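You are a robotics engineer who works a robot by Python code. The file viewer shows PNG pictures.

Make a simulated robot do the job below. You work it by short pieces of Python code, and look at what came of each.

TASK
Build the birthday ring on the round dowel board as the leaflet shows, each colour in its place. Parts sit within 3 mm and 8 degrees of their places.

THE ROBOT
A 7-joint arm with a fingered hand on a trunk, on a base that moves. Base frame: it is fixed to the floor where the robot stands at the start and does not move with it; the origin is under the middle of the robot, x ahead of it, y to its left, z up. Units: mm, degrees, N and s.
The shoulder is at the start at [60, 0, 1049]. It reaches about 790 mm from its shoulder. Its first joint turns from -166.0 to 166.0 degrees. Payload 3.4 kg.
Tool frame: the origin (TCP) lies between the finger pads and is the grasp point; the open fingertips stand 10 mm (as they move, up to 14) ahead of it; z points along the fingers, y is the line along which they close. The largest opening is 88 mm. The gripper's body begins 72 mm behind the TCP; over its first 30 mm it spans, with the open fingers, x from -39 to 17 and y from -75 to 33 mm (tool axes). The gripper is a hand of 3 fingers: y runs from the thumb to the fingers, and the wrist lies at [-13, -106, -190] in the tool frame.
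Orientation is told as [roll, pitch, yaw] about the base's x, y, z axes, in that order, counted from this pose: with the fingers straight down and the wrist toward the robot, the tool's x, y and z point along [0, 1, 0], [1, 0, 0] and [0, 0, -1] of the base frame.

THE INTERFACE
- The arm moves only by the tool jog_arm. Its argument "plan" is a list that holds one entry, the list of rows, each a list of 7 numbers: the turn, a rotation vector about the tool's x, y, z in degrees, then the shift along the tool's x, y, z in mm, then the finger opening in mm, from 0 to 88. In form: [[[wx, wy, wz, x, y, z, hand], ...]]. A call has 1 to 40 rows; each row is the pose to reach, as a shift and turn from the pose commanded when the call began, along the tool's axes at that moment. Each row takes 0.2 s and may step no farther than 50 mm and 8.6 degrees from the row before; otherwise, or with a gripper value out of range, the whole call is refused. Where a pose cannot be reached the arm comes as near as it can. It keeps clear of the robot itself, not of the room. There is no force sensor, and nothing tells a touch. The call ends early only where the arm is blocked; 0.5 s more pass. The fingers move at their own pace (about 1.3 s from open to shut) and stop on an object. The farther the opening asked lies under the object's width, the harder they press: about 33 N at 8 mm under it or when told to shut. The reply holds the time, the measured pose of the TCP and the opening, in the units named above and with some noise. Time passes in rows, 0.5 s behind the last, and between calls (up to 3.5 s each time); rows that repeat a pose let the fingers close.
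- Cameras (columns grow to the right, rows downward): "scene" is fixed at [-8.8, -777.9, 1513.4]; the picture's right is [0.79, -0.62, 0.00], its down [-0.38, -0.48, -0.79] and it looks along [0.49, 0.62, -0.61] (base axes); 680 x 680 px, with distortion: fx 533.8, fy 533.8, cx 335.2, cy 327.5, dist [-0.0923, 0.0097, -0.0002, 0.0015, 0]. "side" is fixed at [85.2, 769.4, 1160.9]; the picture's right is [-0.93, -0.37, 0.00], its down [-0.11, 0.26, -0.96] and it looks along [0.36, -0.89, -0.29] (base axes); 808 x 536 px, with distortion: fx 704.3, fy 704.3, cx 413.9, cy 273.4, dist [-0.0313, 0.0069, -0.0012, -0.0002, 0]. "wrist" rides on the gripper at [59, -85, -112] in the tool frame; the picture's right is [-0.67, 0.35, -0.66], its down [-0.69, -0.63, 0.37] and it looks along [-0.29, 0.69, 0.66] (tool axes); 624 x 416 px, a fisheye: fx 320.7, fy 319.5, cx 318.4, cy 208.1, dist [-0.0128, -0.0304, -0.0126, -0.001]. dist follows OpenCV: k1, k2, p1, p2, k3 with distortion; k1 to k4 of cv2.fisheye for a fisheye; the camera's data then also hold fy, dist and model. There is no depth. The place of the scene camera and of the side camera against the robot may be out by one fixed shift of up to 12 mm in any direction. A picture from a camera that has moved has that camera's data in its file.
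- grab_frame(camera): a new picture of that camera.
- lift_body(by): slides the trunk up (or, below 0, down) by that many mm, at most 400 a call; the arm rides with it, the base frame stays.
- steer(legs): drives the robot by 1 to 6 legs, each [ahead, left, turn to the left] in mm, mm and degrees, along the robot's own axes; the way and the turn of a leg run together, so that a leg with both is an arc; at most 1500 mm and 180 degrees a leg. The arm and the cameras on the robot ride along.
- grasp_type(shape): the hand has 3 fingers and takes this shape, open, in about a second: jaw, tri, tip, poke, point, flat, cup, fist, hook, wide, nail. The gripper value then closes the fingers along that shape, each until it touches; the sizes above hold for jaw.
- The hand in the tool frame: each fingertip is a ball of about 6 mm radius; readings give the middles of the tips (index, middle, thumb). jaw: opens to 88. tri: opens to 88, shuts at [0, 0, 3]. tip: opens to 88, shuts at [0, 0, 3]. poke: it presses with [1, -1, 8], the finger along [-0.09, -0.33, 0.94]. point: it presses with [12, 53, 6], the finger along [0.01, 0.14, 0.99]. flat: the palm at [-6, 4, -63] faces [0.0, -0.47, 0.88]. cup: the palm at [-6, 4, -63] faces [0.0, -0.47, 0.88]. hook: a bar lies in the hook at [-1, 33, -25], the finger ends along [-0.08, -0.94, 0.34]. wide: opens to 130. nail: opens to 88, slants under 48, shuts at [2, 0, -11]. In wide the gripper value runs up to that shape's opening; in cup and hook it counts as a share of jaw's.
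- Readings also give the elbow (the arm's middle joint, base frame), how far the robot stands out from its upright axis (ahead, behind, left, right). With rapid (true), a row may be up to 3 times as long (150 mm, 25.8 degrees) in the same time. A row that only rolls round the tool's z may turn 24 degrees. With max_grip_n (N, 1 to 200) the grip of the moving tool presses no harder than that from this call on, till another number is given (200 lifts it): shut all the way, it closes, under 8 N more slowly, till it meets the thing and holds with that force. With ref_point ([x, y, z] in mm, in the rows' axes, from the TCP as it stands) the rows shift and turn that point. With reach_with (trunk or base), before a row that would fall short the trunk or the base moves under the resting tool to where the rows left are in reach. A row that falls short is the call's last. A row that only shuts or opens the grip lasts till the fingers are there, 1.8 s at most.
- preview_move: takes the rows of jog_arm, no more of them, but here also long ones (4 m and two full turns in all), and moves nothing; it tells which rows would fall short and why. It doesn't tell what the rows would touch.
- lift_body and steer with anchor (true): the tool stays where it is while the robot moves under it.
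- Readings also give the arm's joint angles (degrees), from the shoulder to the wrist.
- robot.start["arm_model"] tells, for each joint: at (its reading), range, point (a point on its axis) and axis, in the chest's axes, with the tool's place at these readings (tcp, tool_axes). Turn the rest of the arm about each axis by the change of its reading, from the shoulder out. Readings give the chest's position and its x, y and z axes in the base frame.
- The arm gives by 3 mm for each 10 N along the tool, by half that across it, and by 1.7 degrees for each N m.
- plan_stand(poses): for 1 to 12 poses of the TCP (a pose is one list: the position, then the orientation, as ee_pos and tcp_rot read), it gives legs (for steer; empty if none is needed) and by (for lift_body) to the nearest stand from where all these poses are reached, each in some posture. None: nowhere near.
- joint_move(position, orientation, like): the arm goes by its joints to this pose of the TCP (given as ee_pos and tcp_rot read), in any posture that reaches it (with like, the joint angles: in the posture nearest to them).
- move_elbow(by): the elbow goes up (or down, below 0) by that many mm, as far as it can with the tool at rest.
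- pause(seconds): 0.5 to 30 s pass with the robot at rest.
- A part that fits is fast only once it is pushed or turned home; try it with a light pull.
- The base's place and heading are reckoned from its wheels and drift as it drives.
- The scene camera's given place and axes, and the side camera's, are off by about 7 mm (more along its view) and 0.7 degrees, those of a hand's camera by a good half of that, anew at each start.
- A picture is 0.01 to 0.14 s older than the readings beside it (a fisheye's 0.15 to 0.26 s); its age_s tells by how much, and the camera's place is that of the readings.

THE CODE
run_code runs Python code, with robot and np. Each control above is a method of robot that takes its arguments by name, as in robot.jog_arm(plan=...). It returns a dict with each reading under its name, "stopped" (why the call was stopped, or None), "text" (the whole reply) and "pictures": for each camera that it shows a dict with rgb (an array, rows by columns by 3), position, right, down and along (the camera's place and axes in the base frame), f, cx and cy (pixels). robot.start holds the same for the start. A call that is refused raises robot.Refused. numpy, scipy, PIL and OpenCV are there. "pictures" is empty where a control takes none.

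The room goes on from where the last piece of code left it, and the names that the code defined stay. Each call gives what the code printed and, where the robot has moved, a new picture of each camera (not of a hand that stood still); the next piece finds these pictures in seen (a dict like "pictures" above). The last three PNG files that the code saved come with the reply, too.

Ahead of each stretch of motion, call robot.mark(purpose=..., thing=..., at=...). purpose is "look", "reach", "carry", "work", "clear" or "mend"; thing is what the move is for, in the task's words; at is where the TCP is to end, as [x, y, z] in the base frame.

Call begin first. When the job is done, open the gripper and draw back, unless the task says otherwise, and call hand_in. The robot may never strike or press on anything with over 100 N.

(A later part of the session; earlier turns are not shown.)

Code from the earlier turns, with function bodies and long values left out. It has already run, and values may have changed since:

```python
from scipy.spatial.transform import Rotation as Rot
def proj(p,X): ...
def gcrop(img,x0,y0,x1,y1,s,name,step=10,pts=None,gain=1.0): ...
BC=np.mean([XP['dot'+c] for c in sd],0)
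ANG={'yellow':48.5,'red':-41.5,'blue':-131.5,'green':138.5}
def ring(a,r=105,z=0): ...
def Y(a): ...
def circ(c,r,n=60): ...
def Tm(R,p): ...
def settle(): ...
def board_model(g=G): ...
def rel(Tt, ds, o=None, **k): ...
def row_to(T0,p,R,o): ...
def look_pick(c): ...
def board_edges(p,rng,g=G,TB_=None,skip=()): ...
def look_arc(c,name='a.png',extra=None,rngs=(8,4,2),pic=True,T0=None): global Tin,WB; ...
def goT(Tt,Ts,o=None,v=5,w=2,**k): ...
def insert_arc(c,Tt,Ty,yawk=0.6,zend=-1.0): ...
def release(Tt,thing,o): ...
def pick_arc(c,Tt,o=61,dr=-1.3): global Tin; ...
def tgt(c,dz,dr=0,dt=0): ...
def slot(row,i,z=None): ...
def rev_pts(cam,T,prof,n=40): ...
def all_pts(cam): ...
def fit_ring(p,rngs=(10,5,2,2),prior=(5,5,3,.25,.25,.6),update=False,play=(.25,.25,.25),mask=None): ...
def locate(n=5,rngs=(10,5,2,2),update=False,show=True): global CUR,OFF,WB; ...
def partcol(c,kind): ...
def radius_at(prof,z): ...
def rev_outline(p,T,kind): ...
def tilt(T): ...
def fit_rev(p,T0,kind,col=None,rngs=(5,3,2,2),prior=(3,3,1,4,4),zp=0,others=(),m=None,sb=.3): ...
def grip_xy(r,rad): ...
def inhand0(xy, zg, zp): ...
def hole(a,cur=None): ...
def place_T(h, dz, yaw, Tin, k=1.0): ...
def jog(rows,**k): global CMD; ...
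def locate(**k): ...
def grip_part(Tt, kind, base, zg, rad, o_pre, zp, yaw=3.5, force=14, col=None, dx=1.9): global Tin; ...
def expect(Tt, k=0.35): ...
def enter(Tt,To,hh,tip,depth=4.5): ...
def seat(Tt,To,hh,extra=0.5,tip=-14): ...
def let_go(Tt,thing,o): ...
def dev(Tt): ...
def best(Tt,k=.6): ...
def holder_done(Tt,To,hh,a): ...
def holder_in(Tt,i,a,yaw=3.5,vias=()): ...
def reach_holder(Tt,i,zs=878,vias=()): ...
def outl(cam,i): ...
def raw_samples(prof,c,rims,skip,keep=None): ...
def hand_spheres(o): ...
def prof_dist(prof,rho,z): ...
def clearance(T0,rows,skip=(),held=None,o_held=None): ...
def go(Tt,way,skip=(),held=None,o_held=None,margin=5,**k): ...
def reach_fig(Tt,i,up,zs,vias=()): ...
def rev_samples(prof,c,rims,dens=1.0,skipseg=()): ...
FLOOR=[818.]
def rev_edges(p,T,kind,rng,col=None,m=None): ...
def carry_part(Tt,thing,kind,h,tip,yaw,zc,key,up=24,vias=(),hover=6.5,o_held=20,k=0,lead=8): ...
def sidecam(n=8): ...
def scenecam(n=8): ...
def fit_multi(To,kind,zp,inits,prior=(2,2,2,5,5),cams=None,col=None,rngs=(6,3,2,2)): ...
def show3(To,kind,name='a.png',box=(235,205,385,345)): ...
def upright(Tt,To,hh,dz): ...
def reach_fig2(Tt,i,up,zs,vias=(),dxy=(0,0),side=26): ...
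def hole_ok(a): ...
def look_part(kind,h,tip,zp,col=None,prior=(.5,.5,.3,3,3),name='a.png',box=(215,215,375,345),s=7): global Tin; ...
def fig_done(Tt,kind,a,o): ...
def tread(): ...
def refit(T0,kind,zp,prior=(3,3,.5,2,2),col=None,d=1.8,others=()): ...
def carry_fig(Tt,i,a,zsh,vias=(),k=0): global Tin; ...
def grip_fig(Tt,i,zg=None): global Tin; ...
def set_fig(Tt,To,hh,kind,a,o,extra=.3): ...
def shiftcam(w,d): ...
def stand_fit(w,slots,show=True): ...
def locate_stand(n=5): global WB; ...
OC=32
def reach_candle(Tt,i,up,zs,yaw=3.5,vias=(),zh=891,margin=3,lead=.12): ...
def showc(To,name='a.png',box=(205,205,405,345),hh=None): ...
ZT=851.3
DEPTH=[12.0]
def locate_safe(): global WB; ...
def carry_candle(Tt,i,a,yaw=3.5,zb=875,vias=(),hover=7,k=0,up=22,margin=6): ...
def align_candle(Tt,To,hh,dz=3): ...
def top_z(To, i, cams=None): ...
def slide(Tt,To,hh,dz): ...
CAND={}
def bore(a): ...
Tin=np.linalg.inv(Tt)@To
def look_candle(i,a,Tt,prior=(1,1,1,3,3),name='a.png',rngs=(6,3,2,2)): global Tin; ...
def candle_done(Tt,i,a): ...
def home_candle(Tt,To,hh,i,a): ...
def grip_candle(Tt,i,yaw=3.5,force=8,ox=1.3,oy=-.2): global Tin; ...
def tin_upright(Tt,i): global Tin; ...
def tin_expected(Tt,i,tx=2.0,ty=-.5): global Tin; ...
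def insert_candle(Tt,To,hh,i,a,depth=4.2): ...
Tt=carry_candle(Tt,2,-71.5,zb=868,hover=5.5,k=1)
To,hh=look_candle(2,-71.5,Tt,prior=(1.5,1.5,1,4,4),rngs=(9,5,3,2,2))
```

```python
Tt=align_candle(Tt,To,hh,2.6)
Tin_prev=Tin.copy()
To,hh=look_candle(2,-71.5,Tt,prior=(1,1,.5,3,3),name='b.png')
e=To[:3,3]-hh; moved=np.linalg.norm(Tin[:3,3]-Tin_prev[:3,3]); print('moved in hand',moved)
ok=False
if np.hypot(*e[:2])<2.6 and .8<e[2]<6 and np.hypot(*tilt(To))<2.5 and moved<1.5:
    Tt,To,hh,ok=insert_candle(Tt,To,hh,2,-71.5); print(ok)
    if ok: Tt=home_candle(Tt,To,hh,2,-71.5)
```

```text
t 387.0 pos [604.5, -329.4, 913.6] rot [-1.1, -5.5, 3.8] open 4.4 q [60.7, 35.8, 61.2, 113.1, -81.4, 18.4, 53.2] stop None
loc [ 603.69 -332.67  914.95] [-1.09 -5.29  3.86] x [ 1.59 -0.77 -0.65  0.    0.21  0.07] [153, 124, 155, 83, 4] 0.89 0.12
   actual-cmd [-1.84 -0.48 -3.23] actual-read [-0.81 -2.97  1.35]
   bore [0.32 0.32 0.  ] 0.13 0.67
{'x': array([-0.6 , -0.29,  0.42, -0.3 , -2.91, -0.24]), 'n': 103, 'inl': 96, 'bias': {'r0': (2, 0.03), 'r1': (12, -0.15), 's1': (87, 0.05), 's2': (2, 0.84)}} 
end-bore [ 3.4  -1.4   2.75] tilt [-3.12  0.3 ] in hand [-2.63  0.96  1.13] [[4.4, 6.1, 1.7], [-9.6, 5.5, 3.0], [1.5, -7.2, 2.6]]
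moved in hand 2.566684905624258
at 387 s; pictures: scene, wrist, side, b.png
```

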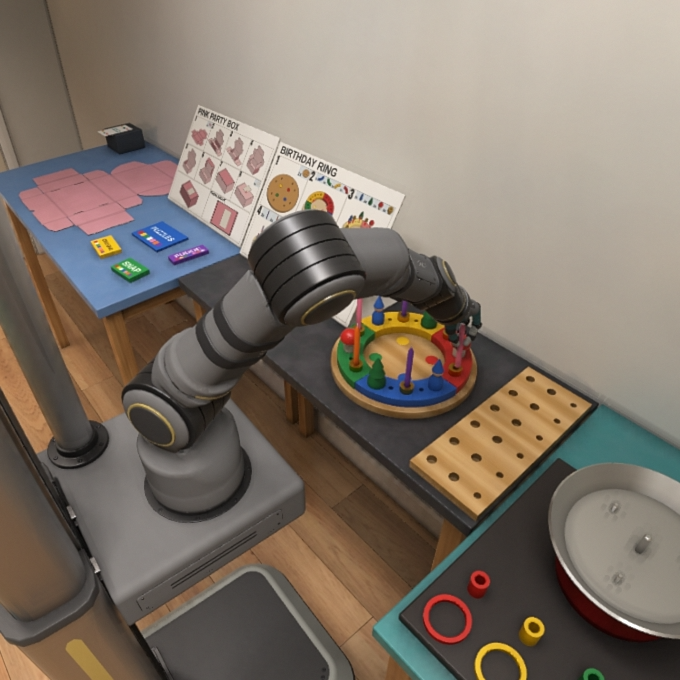

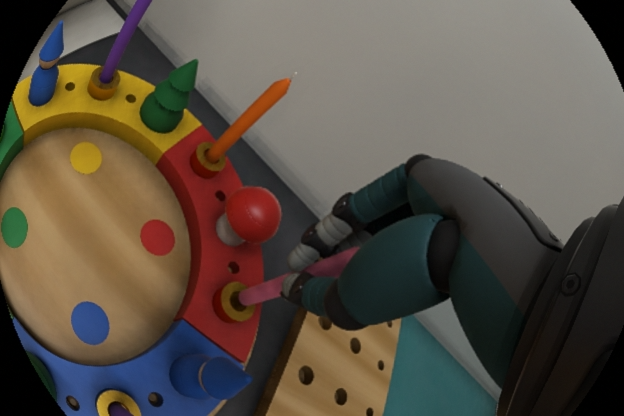

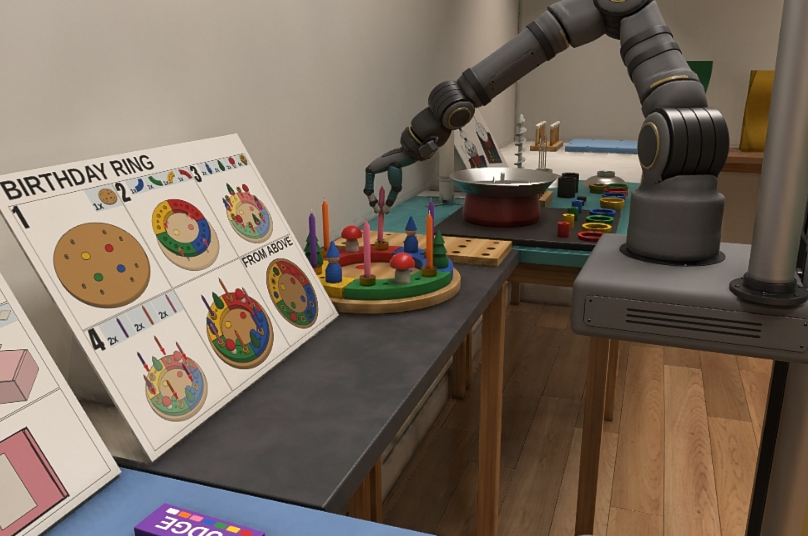

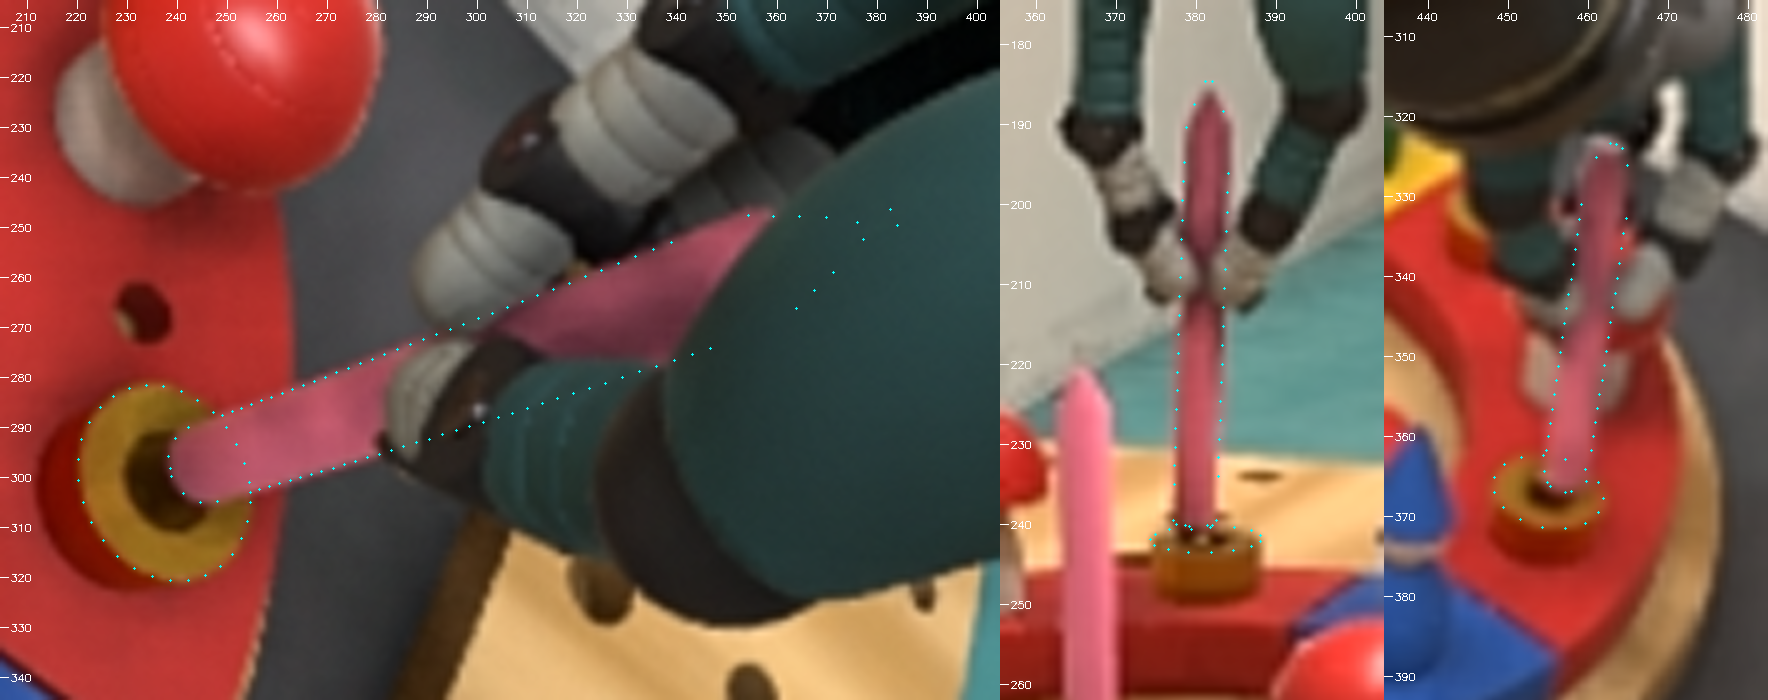

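```python
e=To[:3,3]-hh+expect(Tt); d=-e*[1,1,0]; z=-e[2]-4
rel(Tt,[d*.9+[0,0,min(0,2.4-e[2])],d+[0,0,min(0,1.6-e[2])],d+[0,0,-e[2]+.2],d+[0,0,-e[2]-2],d+[0,0,z]]); settle()
Tt=locate_safe()
To,hh=look_candle(2,-71.5,Tt,prior=(1,1,1,4,4),rngs=(8,4,2,2))
```

```text
t 388.8 pos [602.7, -329.7, 907.6] rot [-1.2, -5.5, 3.8] open 4.4 q [59.7, 34.9, 59.5, 114.2, -84.2, 17.0, 56.7] stop None
loc [ 600.09 -331.58  909.07] [-1.07 -5.3   3.83] x [-0.31  0.22 -0.53  0.02  0.2   0.04] [156, 126, 143, 84, 5] 0.96 0.11
   actual-cmd [-2.38 -0.8  -2.29] actual-read [-2.71 -1.98  1.47]
   bore [0.29 0.26 0.  ] 0.14 0.65
{'x': array([-0.04,  0.06,  0.15,  0.05, -0.13, -0.14]), 'n': 90, 'inl': 83, 'bias': {'s1': (88, 0.03), 's2': (2, 0.84)}} 
end-bore [-0.07 -0.13 -2.97] tilt [-3.25  0.24] in hand [-2.57  0.94  0.98] [[4.4, 6.1, 1.7], [-9.6, 5.5, 3.0], [1.5, -7.2, 2.6]]
at 389 s; pictures: scene, wrist, side, a.png
```

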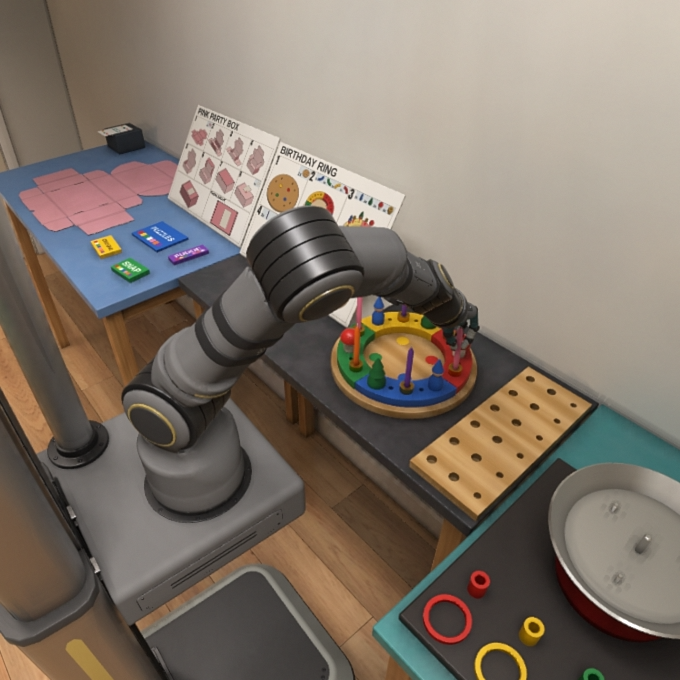

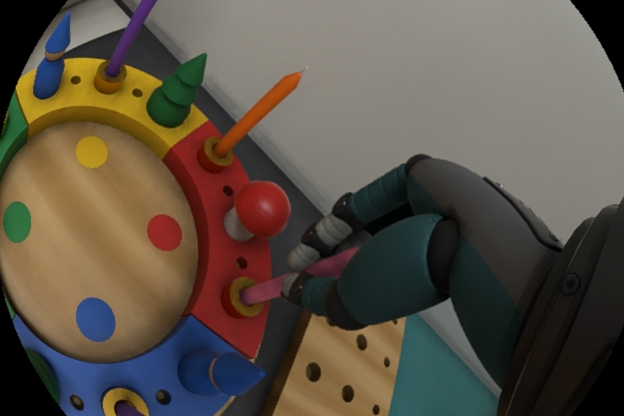

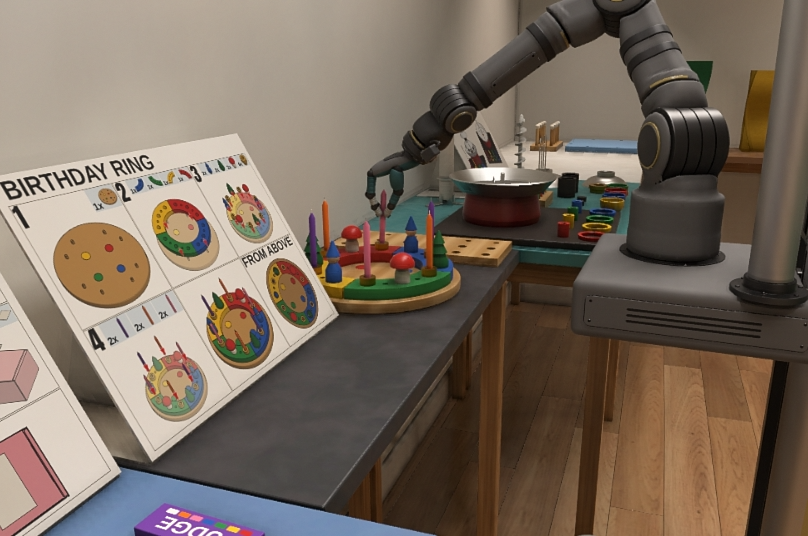

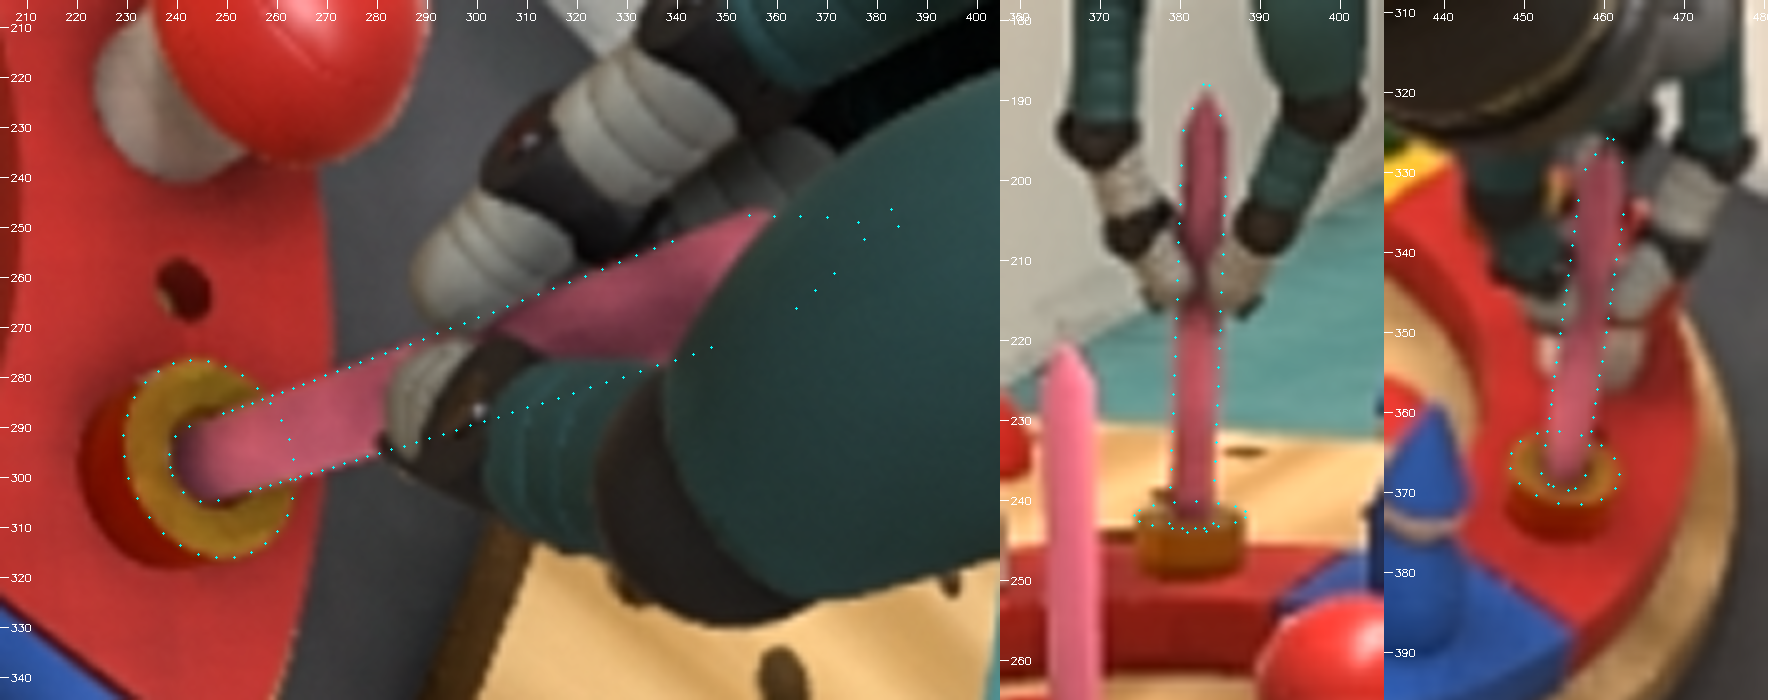

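```python
dev(Tt); T0=best(Tt,.35); rows=[]; z0=To[2,3]-hh[2]
for f,z in((.5,z0-1.2),(1,z0-3),(1,z0-6),(1,-DEPTH[0]-1)):
    A=upright(Tt,To,hh,z); R=Tt[:3,:3]@Rot.from_rotvec(f*Rot.from_matrix(Tt[:3,:3].T@A[:3,:3]).as_rotvec()).as_matrix()
    rows.append(row_to(T0,hh+[0,0,z]-R@Tin[:3,3],R,0))
print(np.round(rows,1))
jog(rows); settle(); Tt=locate_safe()
Tt=candle_done(Tt,2,-71.5)
```

```text
[[ 1.6  0.2 -0.  -0.2  1.8  1.   0. ]
 [ 3.2  0.5 -0.  -0.4  3.4  2.9  0. ]
 [ 3.2  0.5 -0.  -0.3  3.1  5.9  0. ]
 [ 3.2  0.5 -0.  -0.2  2.8  9.1  0. ]]
t 390.4 pos [605.5, -330.1, 897.6] rot [-0.7, -2.2, 3.5] open 4.2 q [58.6, 39.6, 60.3, 110.5, -78.0, 21.8, 48.7] stop None
loc [ 604.04 -332.16  899.23] [-0.59 -2.13  3.52] x [ 0.94  0.34 -0.47  0.1   0.08  0.03] [153, 126, 141, 84, 4] 0.96 0.11
   actual-cmd [-2.11 -1.17 -3.31] actual-read [-1.46 -1.86  1.53]
t 392.4 pos [605.5, -330.3, 897.7] rot [-0.7, -2.2, 3.5] open 32.6 q [58.6, 39.5, 60.3, 110.6, -78.1, 21.8, 48.7] stop None
loc [ 604.05 -332.21  899.32] [-0.64 -2.13  3.53] x [ 0.95  0.29 -0.38  0.06  0.07  0.03] [153, 126, 138, 82, 4] 0.95 0.11
   actual-cmd [-2.09 -1.23 -3.22] actual-read [-1.45 -1.91  1.62]
   bore [0.46 0.19 0.  ] 0.14 0.56
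standing [ 0.   -0.25 -0.  ] [ 0.34 -0.17] {'x': array([ 0.04, -0.27, -0.  ,  0.17,  0.34, -0.26]), 'n': 133, 'inl': 128, 'bias': {'s1': (130, 0.01), 's2': (3, -0.88)}}
at 392 s; pictures: scene, wrist, side, c.png
```

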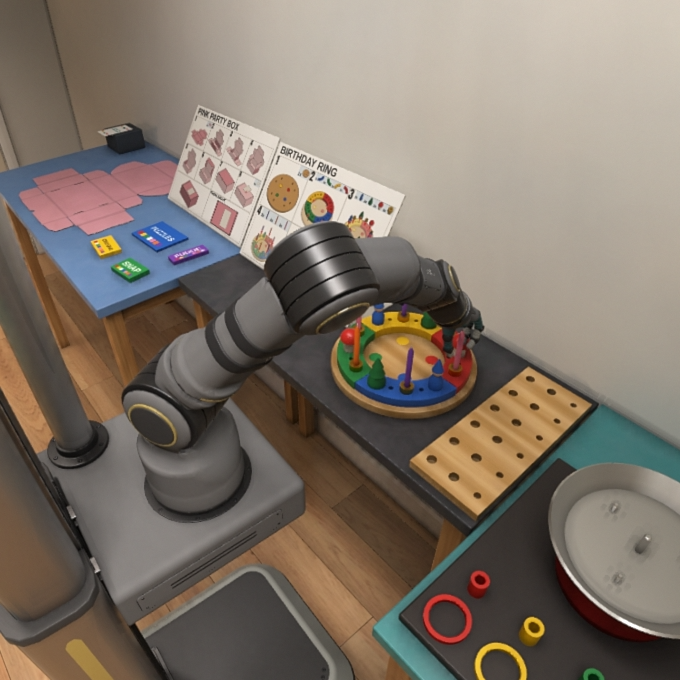

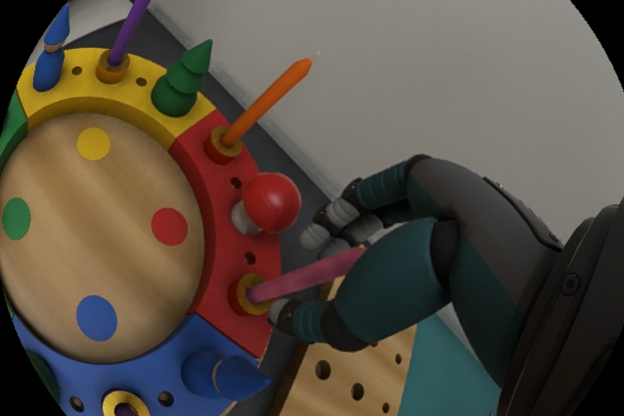

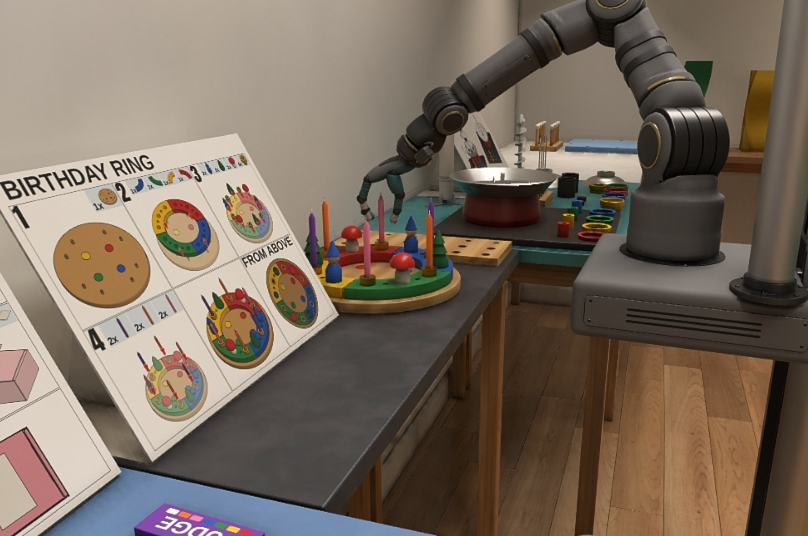

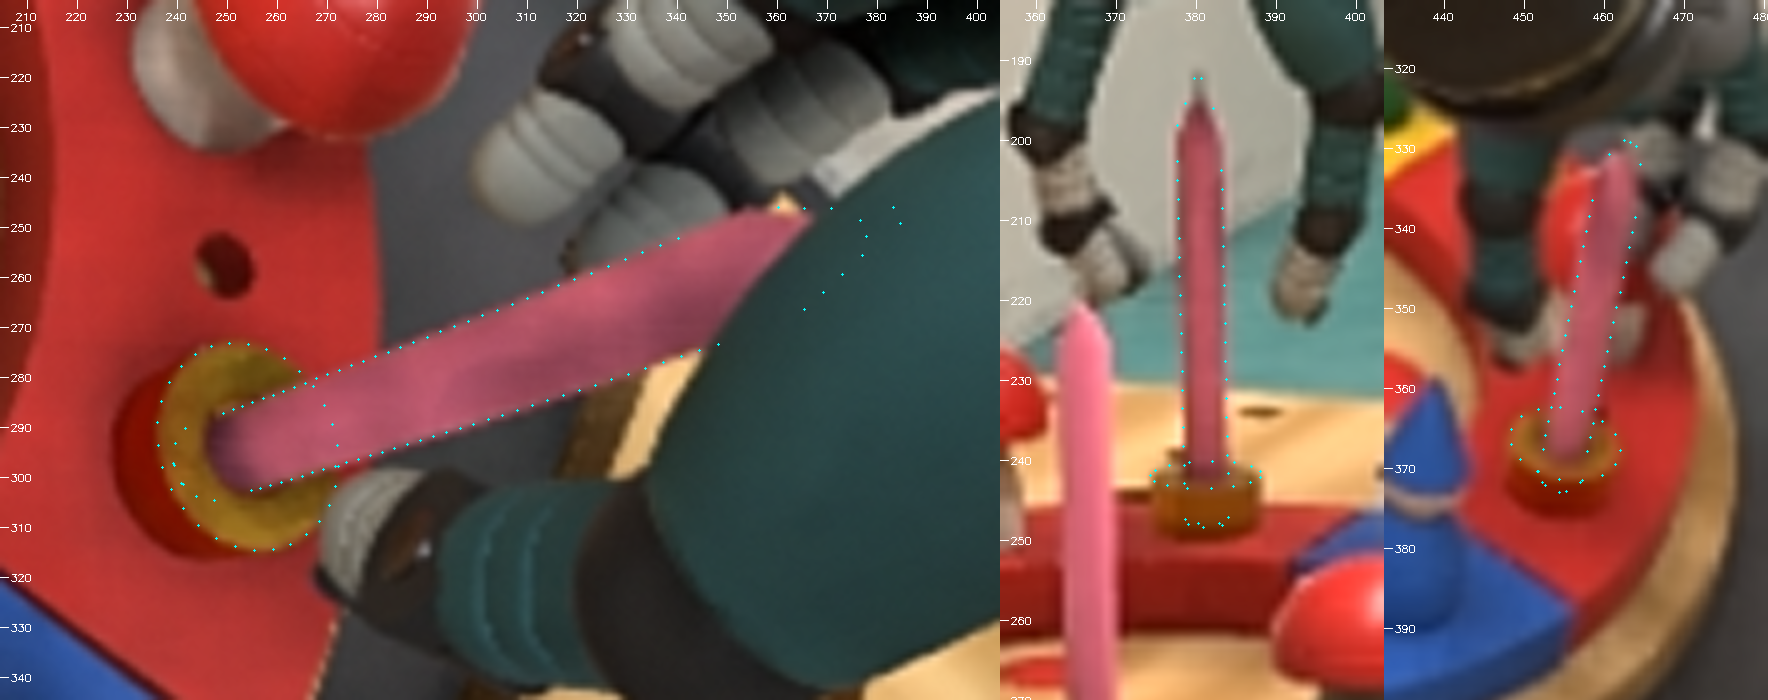

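```python
p=Tt[:3,3]; end=np.array([505.,-335.,1035.])
robot.mark(purpose='clear',thing='birthday ring',at=[*map(float,end)])
go(Tt,[(p+[0,0,62],Tt[:3,:3],OC,22),(p+[-22,0,100],Y(3.5),50),(end+[12,0,-5],Y(3.5),60),(end,Y(3.5),60,14)],margin=5)
settle(); Tt=locate_safe(); WF=WB
for c in CUR: print(c,CUR[c][:2,3]-np.array(BC)[:2],np.degrees(np.arctan2(CUR[c][1,0],CUR[c][0,0]))-ANG[c])
gcrop(WF['rgb'],0,0,420,416,3,'a.png',gain=1.3,step=0)
```

```text
clear [(10.1, ('K', -71.5)), (19.7, ('P', -101.5)), (20.3, ('P', -41.5))] 8
t 394.3 pos [506.8, -332.3, 1033.7] rot [-0.2, -0.6, 3.4] open 57.2 q [105.8, 38.2, 112.9, 122.2, -52.3, 42.8, 27.1] stop None
loc [ 505.68 -335.92 1035.54] [ 0.05 -0.05  3.48] x [ 1.18 -1.32  0.14  0.22  0.46  0.08] [288, 135, 152, 150, 134] 0.89 0.16
   actual-cmd [-1.76 -2.16 -2.49] actual-read [-1.22 -3.52  2.14]
yellow [-0.31  0.46] -0.5736351301040585
red [-0.58  0.28] 0.055029792195867344
blue [ 0.86 -0.81] -0.6997052904627594
green [-0.62 -0.85] 2.279082560655695
at 395 s; pictures: scene, wrist, side, a.png
```

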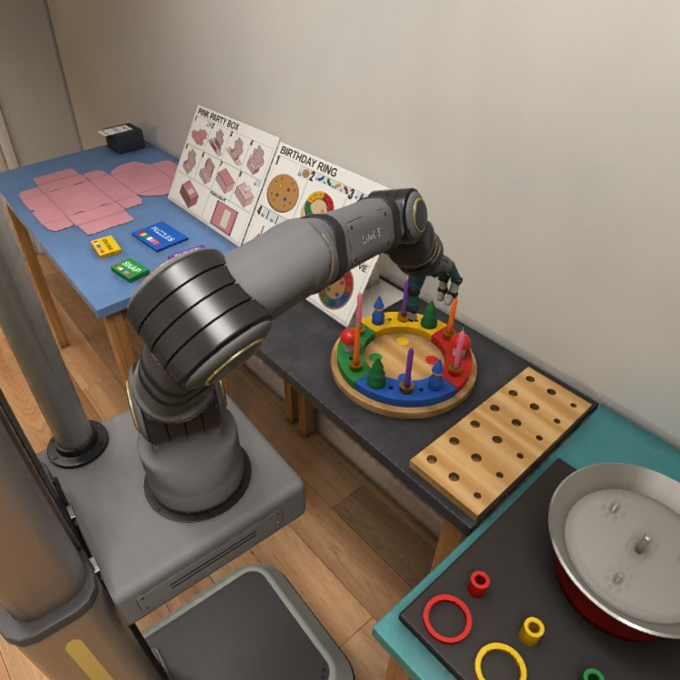

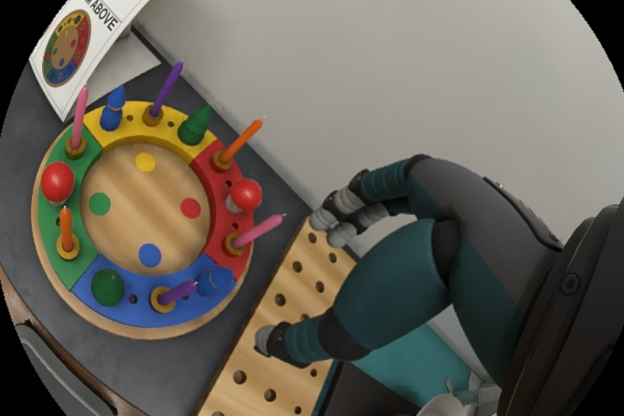

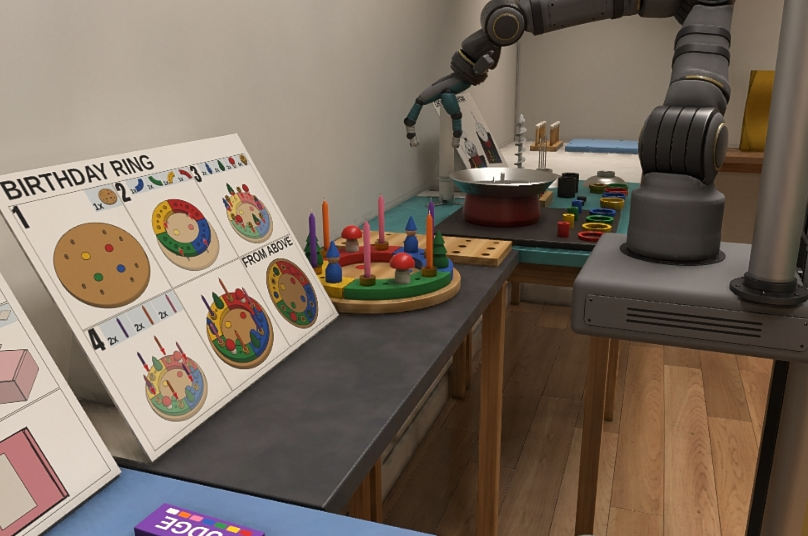

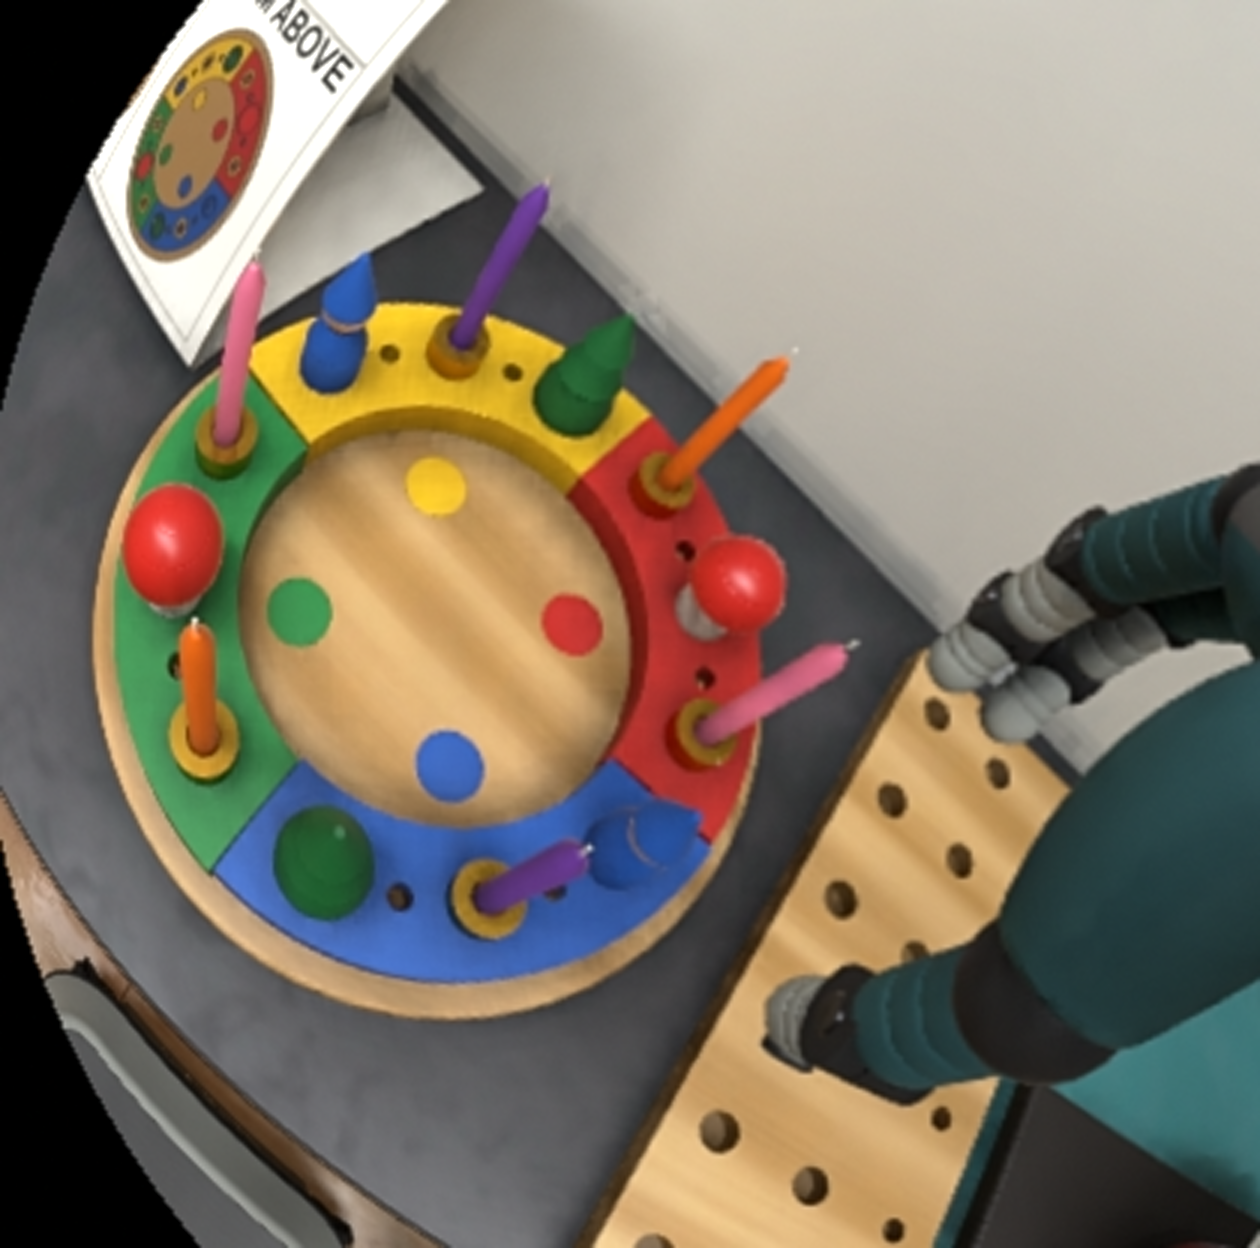

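```python
SD,SN=sidecam(16),scenecam(16); pts=[]
FLOOR[0]=838.8
for a,kind in((78.5,'gnome'),(18.5,'tree'),(-41.5,'mush'),(-101.5,'gnome'),(-161.5,'tree'),(138.5,'mush')):
    b=np.r_[np.array(ring(a))[:2],838.8]
    T,info=fit_rev(WF,Tm(np.eye(3),b),kind,zp=0,prior=(2,2,2,2,2),rngs=(3,2,2),others=[(SD,.5),(SN,.6)]); print(a,kind,np.round(T[:3,3]-b,1),np.round(tilt(T),1),info['inl'],info['n'])
    pts.append(rev_outline(WF,Tm(np.eye(3),b),kind)[::2])
FLOOR[0]=ZT
for a,(col,T0) in CAND.items():
    b=np.r_[np.array(ring(a))[:2],ZT-DEPTH[0]]
    T,info=fit_rev(WF,T0,'candle',col,zp=6,prior=(1.5,1.5,3,2,2),rngs=(3,2,2),others=[(SD,.5),(SN,.6)]); print(a,col,np.round(T[:3,3]-b,1),np.round(tilt(T),1),info['inl'],info['n'])
    pts+= [rev_outline(WF,Tm(np.eye(3),b),'candle')[::4],proj(WF,circ(np.r_[b[:2],ZT],12.5,24))]
gcrop(WF['rgb'],20,50,300,345,4,'a.png',gain=1.3,step=0,pts=np.vstack(pts))
gcrop(SD['rgb'],130,180,335,430,5,'b.png',gain=1.0,step=0)
gcrop(SD['rgb'],295,185,470,320,7,'c.png',gain=1.2,step=0)
```

```text
78.5 gnome [ 1.1  0.1 -0.1] [-0.2 -0.3] 143 156
18.5 tree [-0.7 -0.7 -1.2] [0.9 0.1] 144 167
-41.5 mush [-0.5  0.8  0.3] [ 0.3 -0. ] 115 154
-101.5 gnome [-0.7  0.  -0.9] [-0.1 -0.6] 74 128
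-161.5 tree [-0.4  0.3 -0.4] [1.  0.2] 135 168
138.5 mush [0.  0.2 0.4] [ 0.4 -0. ] 120 134
108.5 pink [-0.6 -0.9 -0.6] [ 0.3 -0.3] 130 141
48.5 purple [ 0.6 -0.6 -1.3] [ 0.4 -0.2] 134 141
-11.5 orange [-1.2  0.5 -1.4] [ 0.4 -0.1] 139 146
168.5 orange [-1.5 -0.  -0.6] [ 0.5 -0.3] 118 135
-131.5 purple [-0.2  0.1  0.4] [ 0.3 -0. ] 123 137
-71.5 pink [ 0.2  0.  -0.9] [-0.  0.] 145 146
at 395 s; pictures: a.png, b.png, c.png
```

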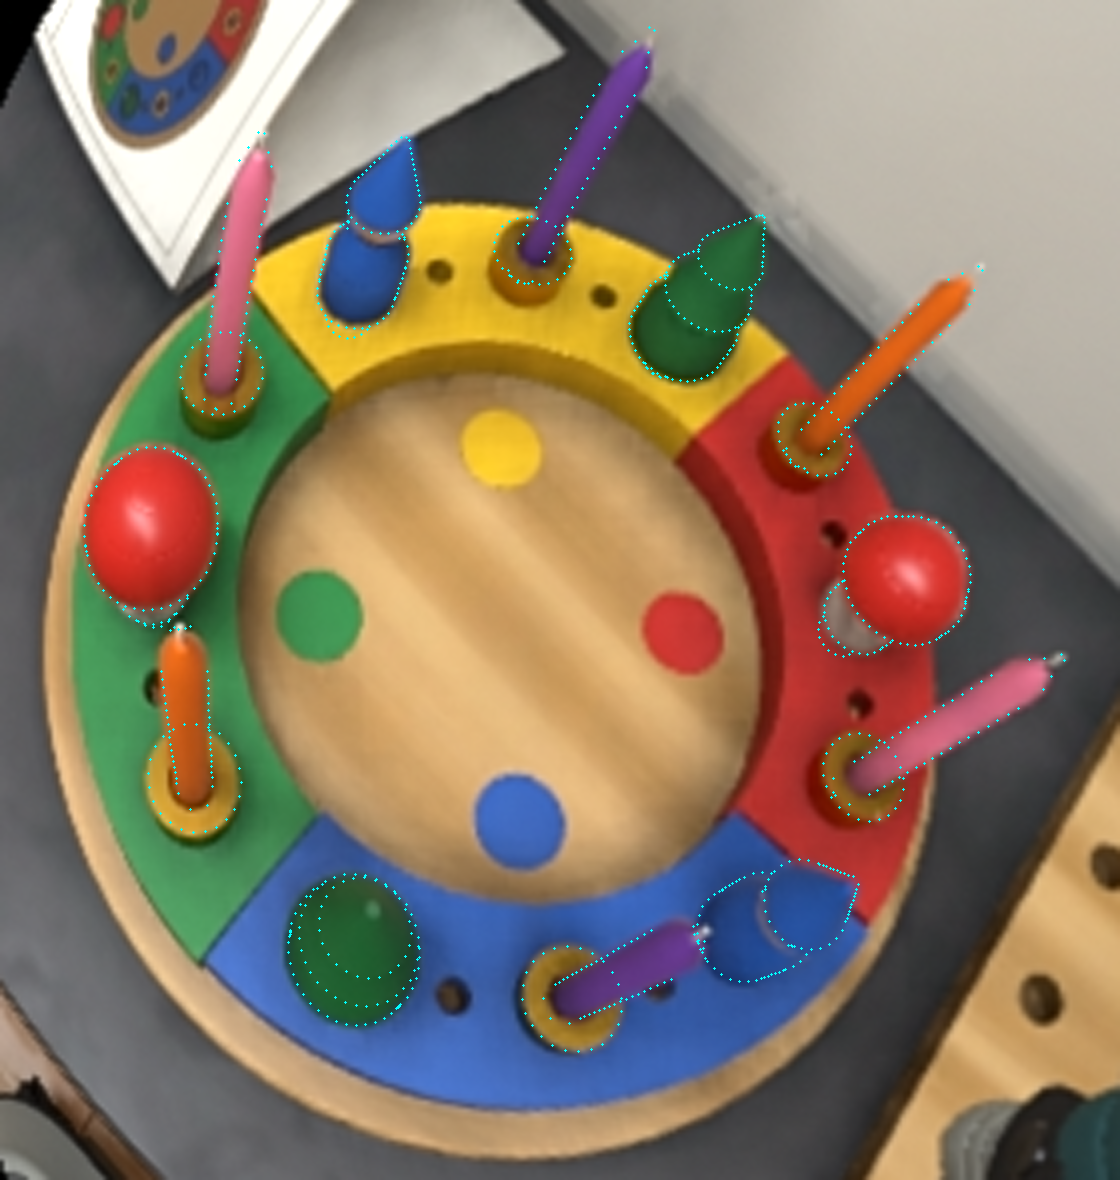

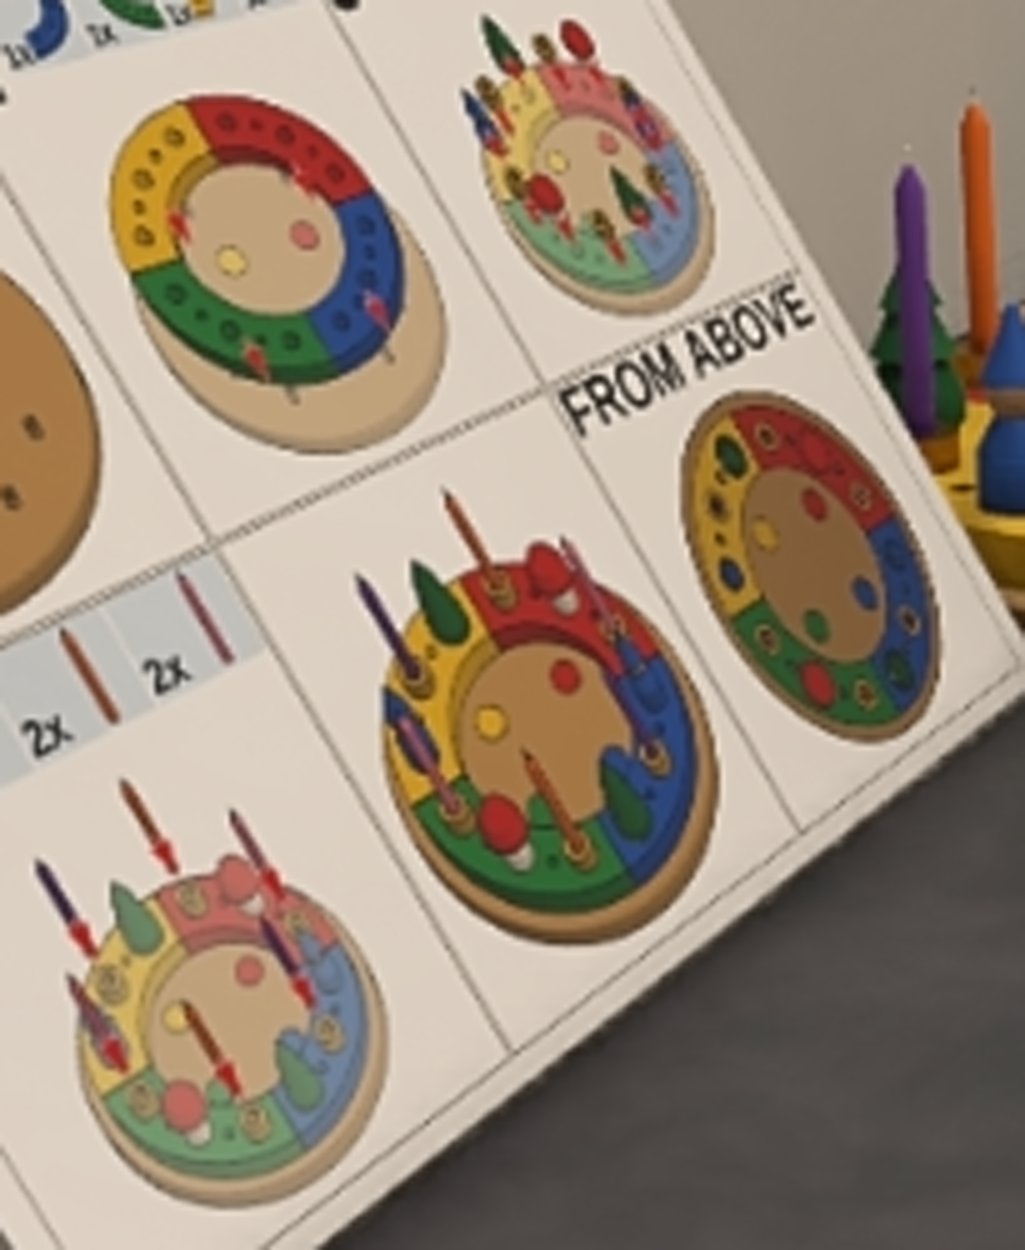

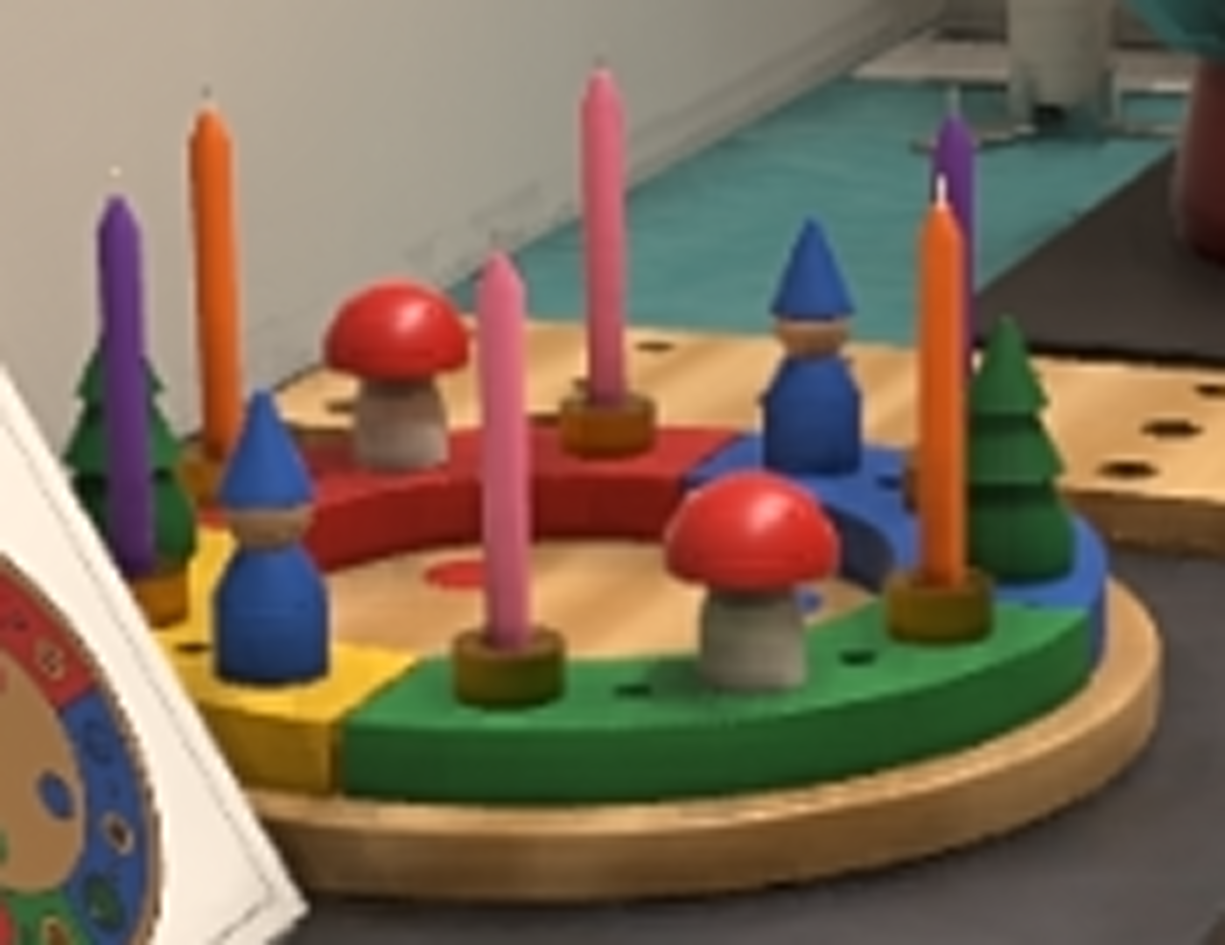

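Request:
hand_in()

```text
Handed in.
```

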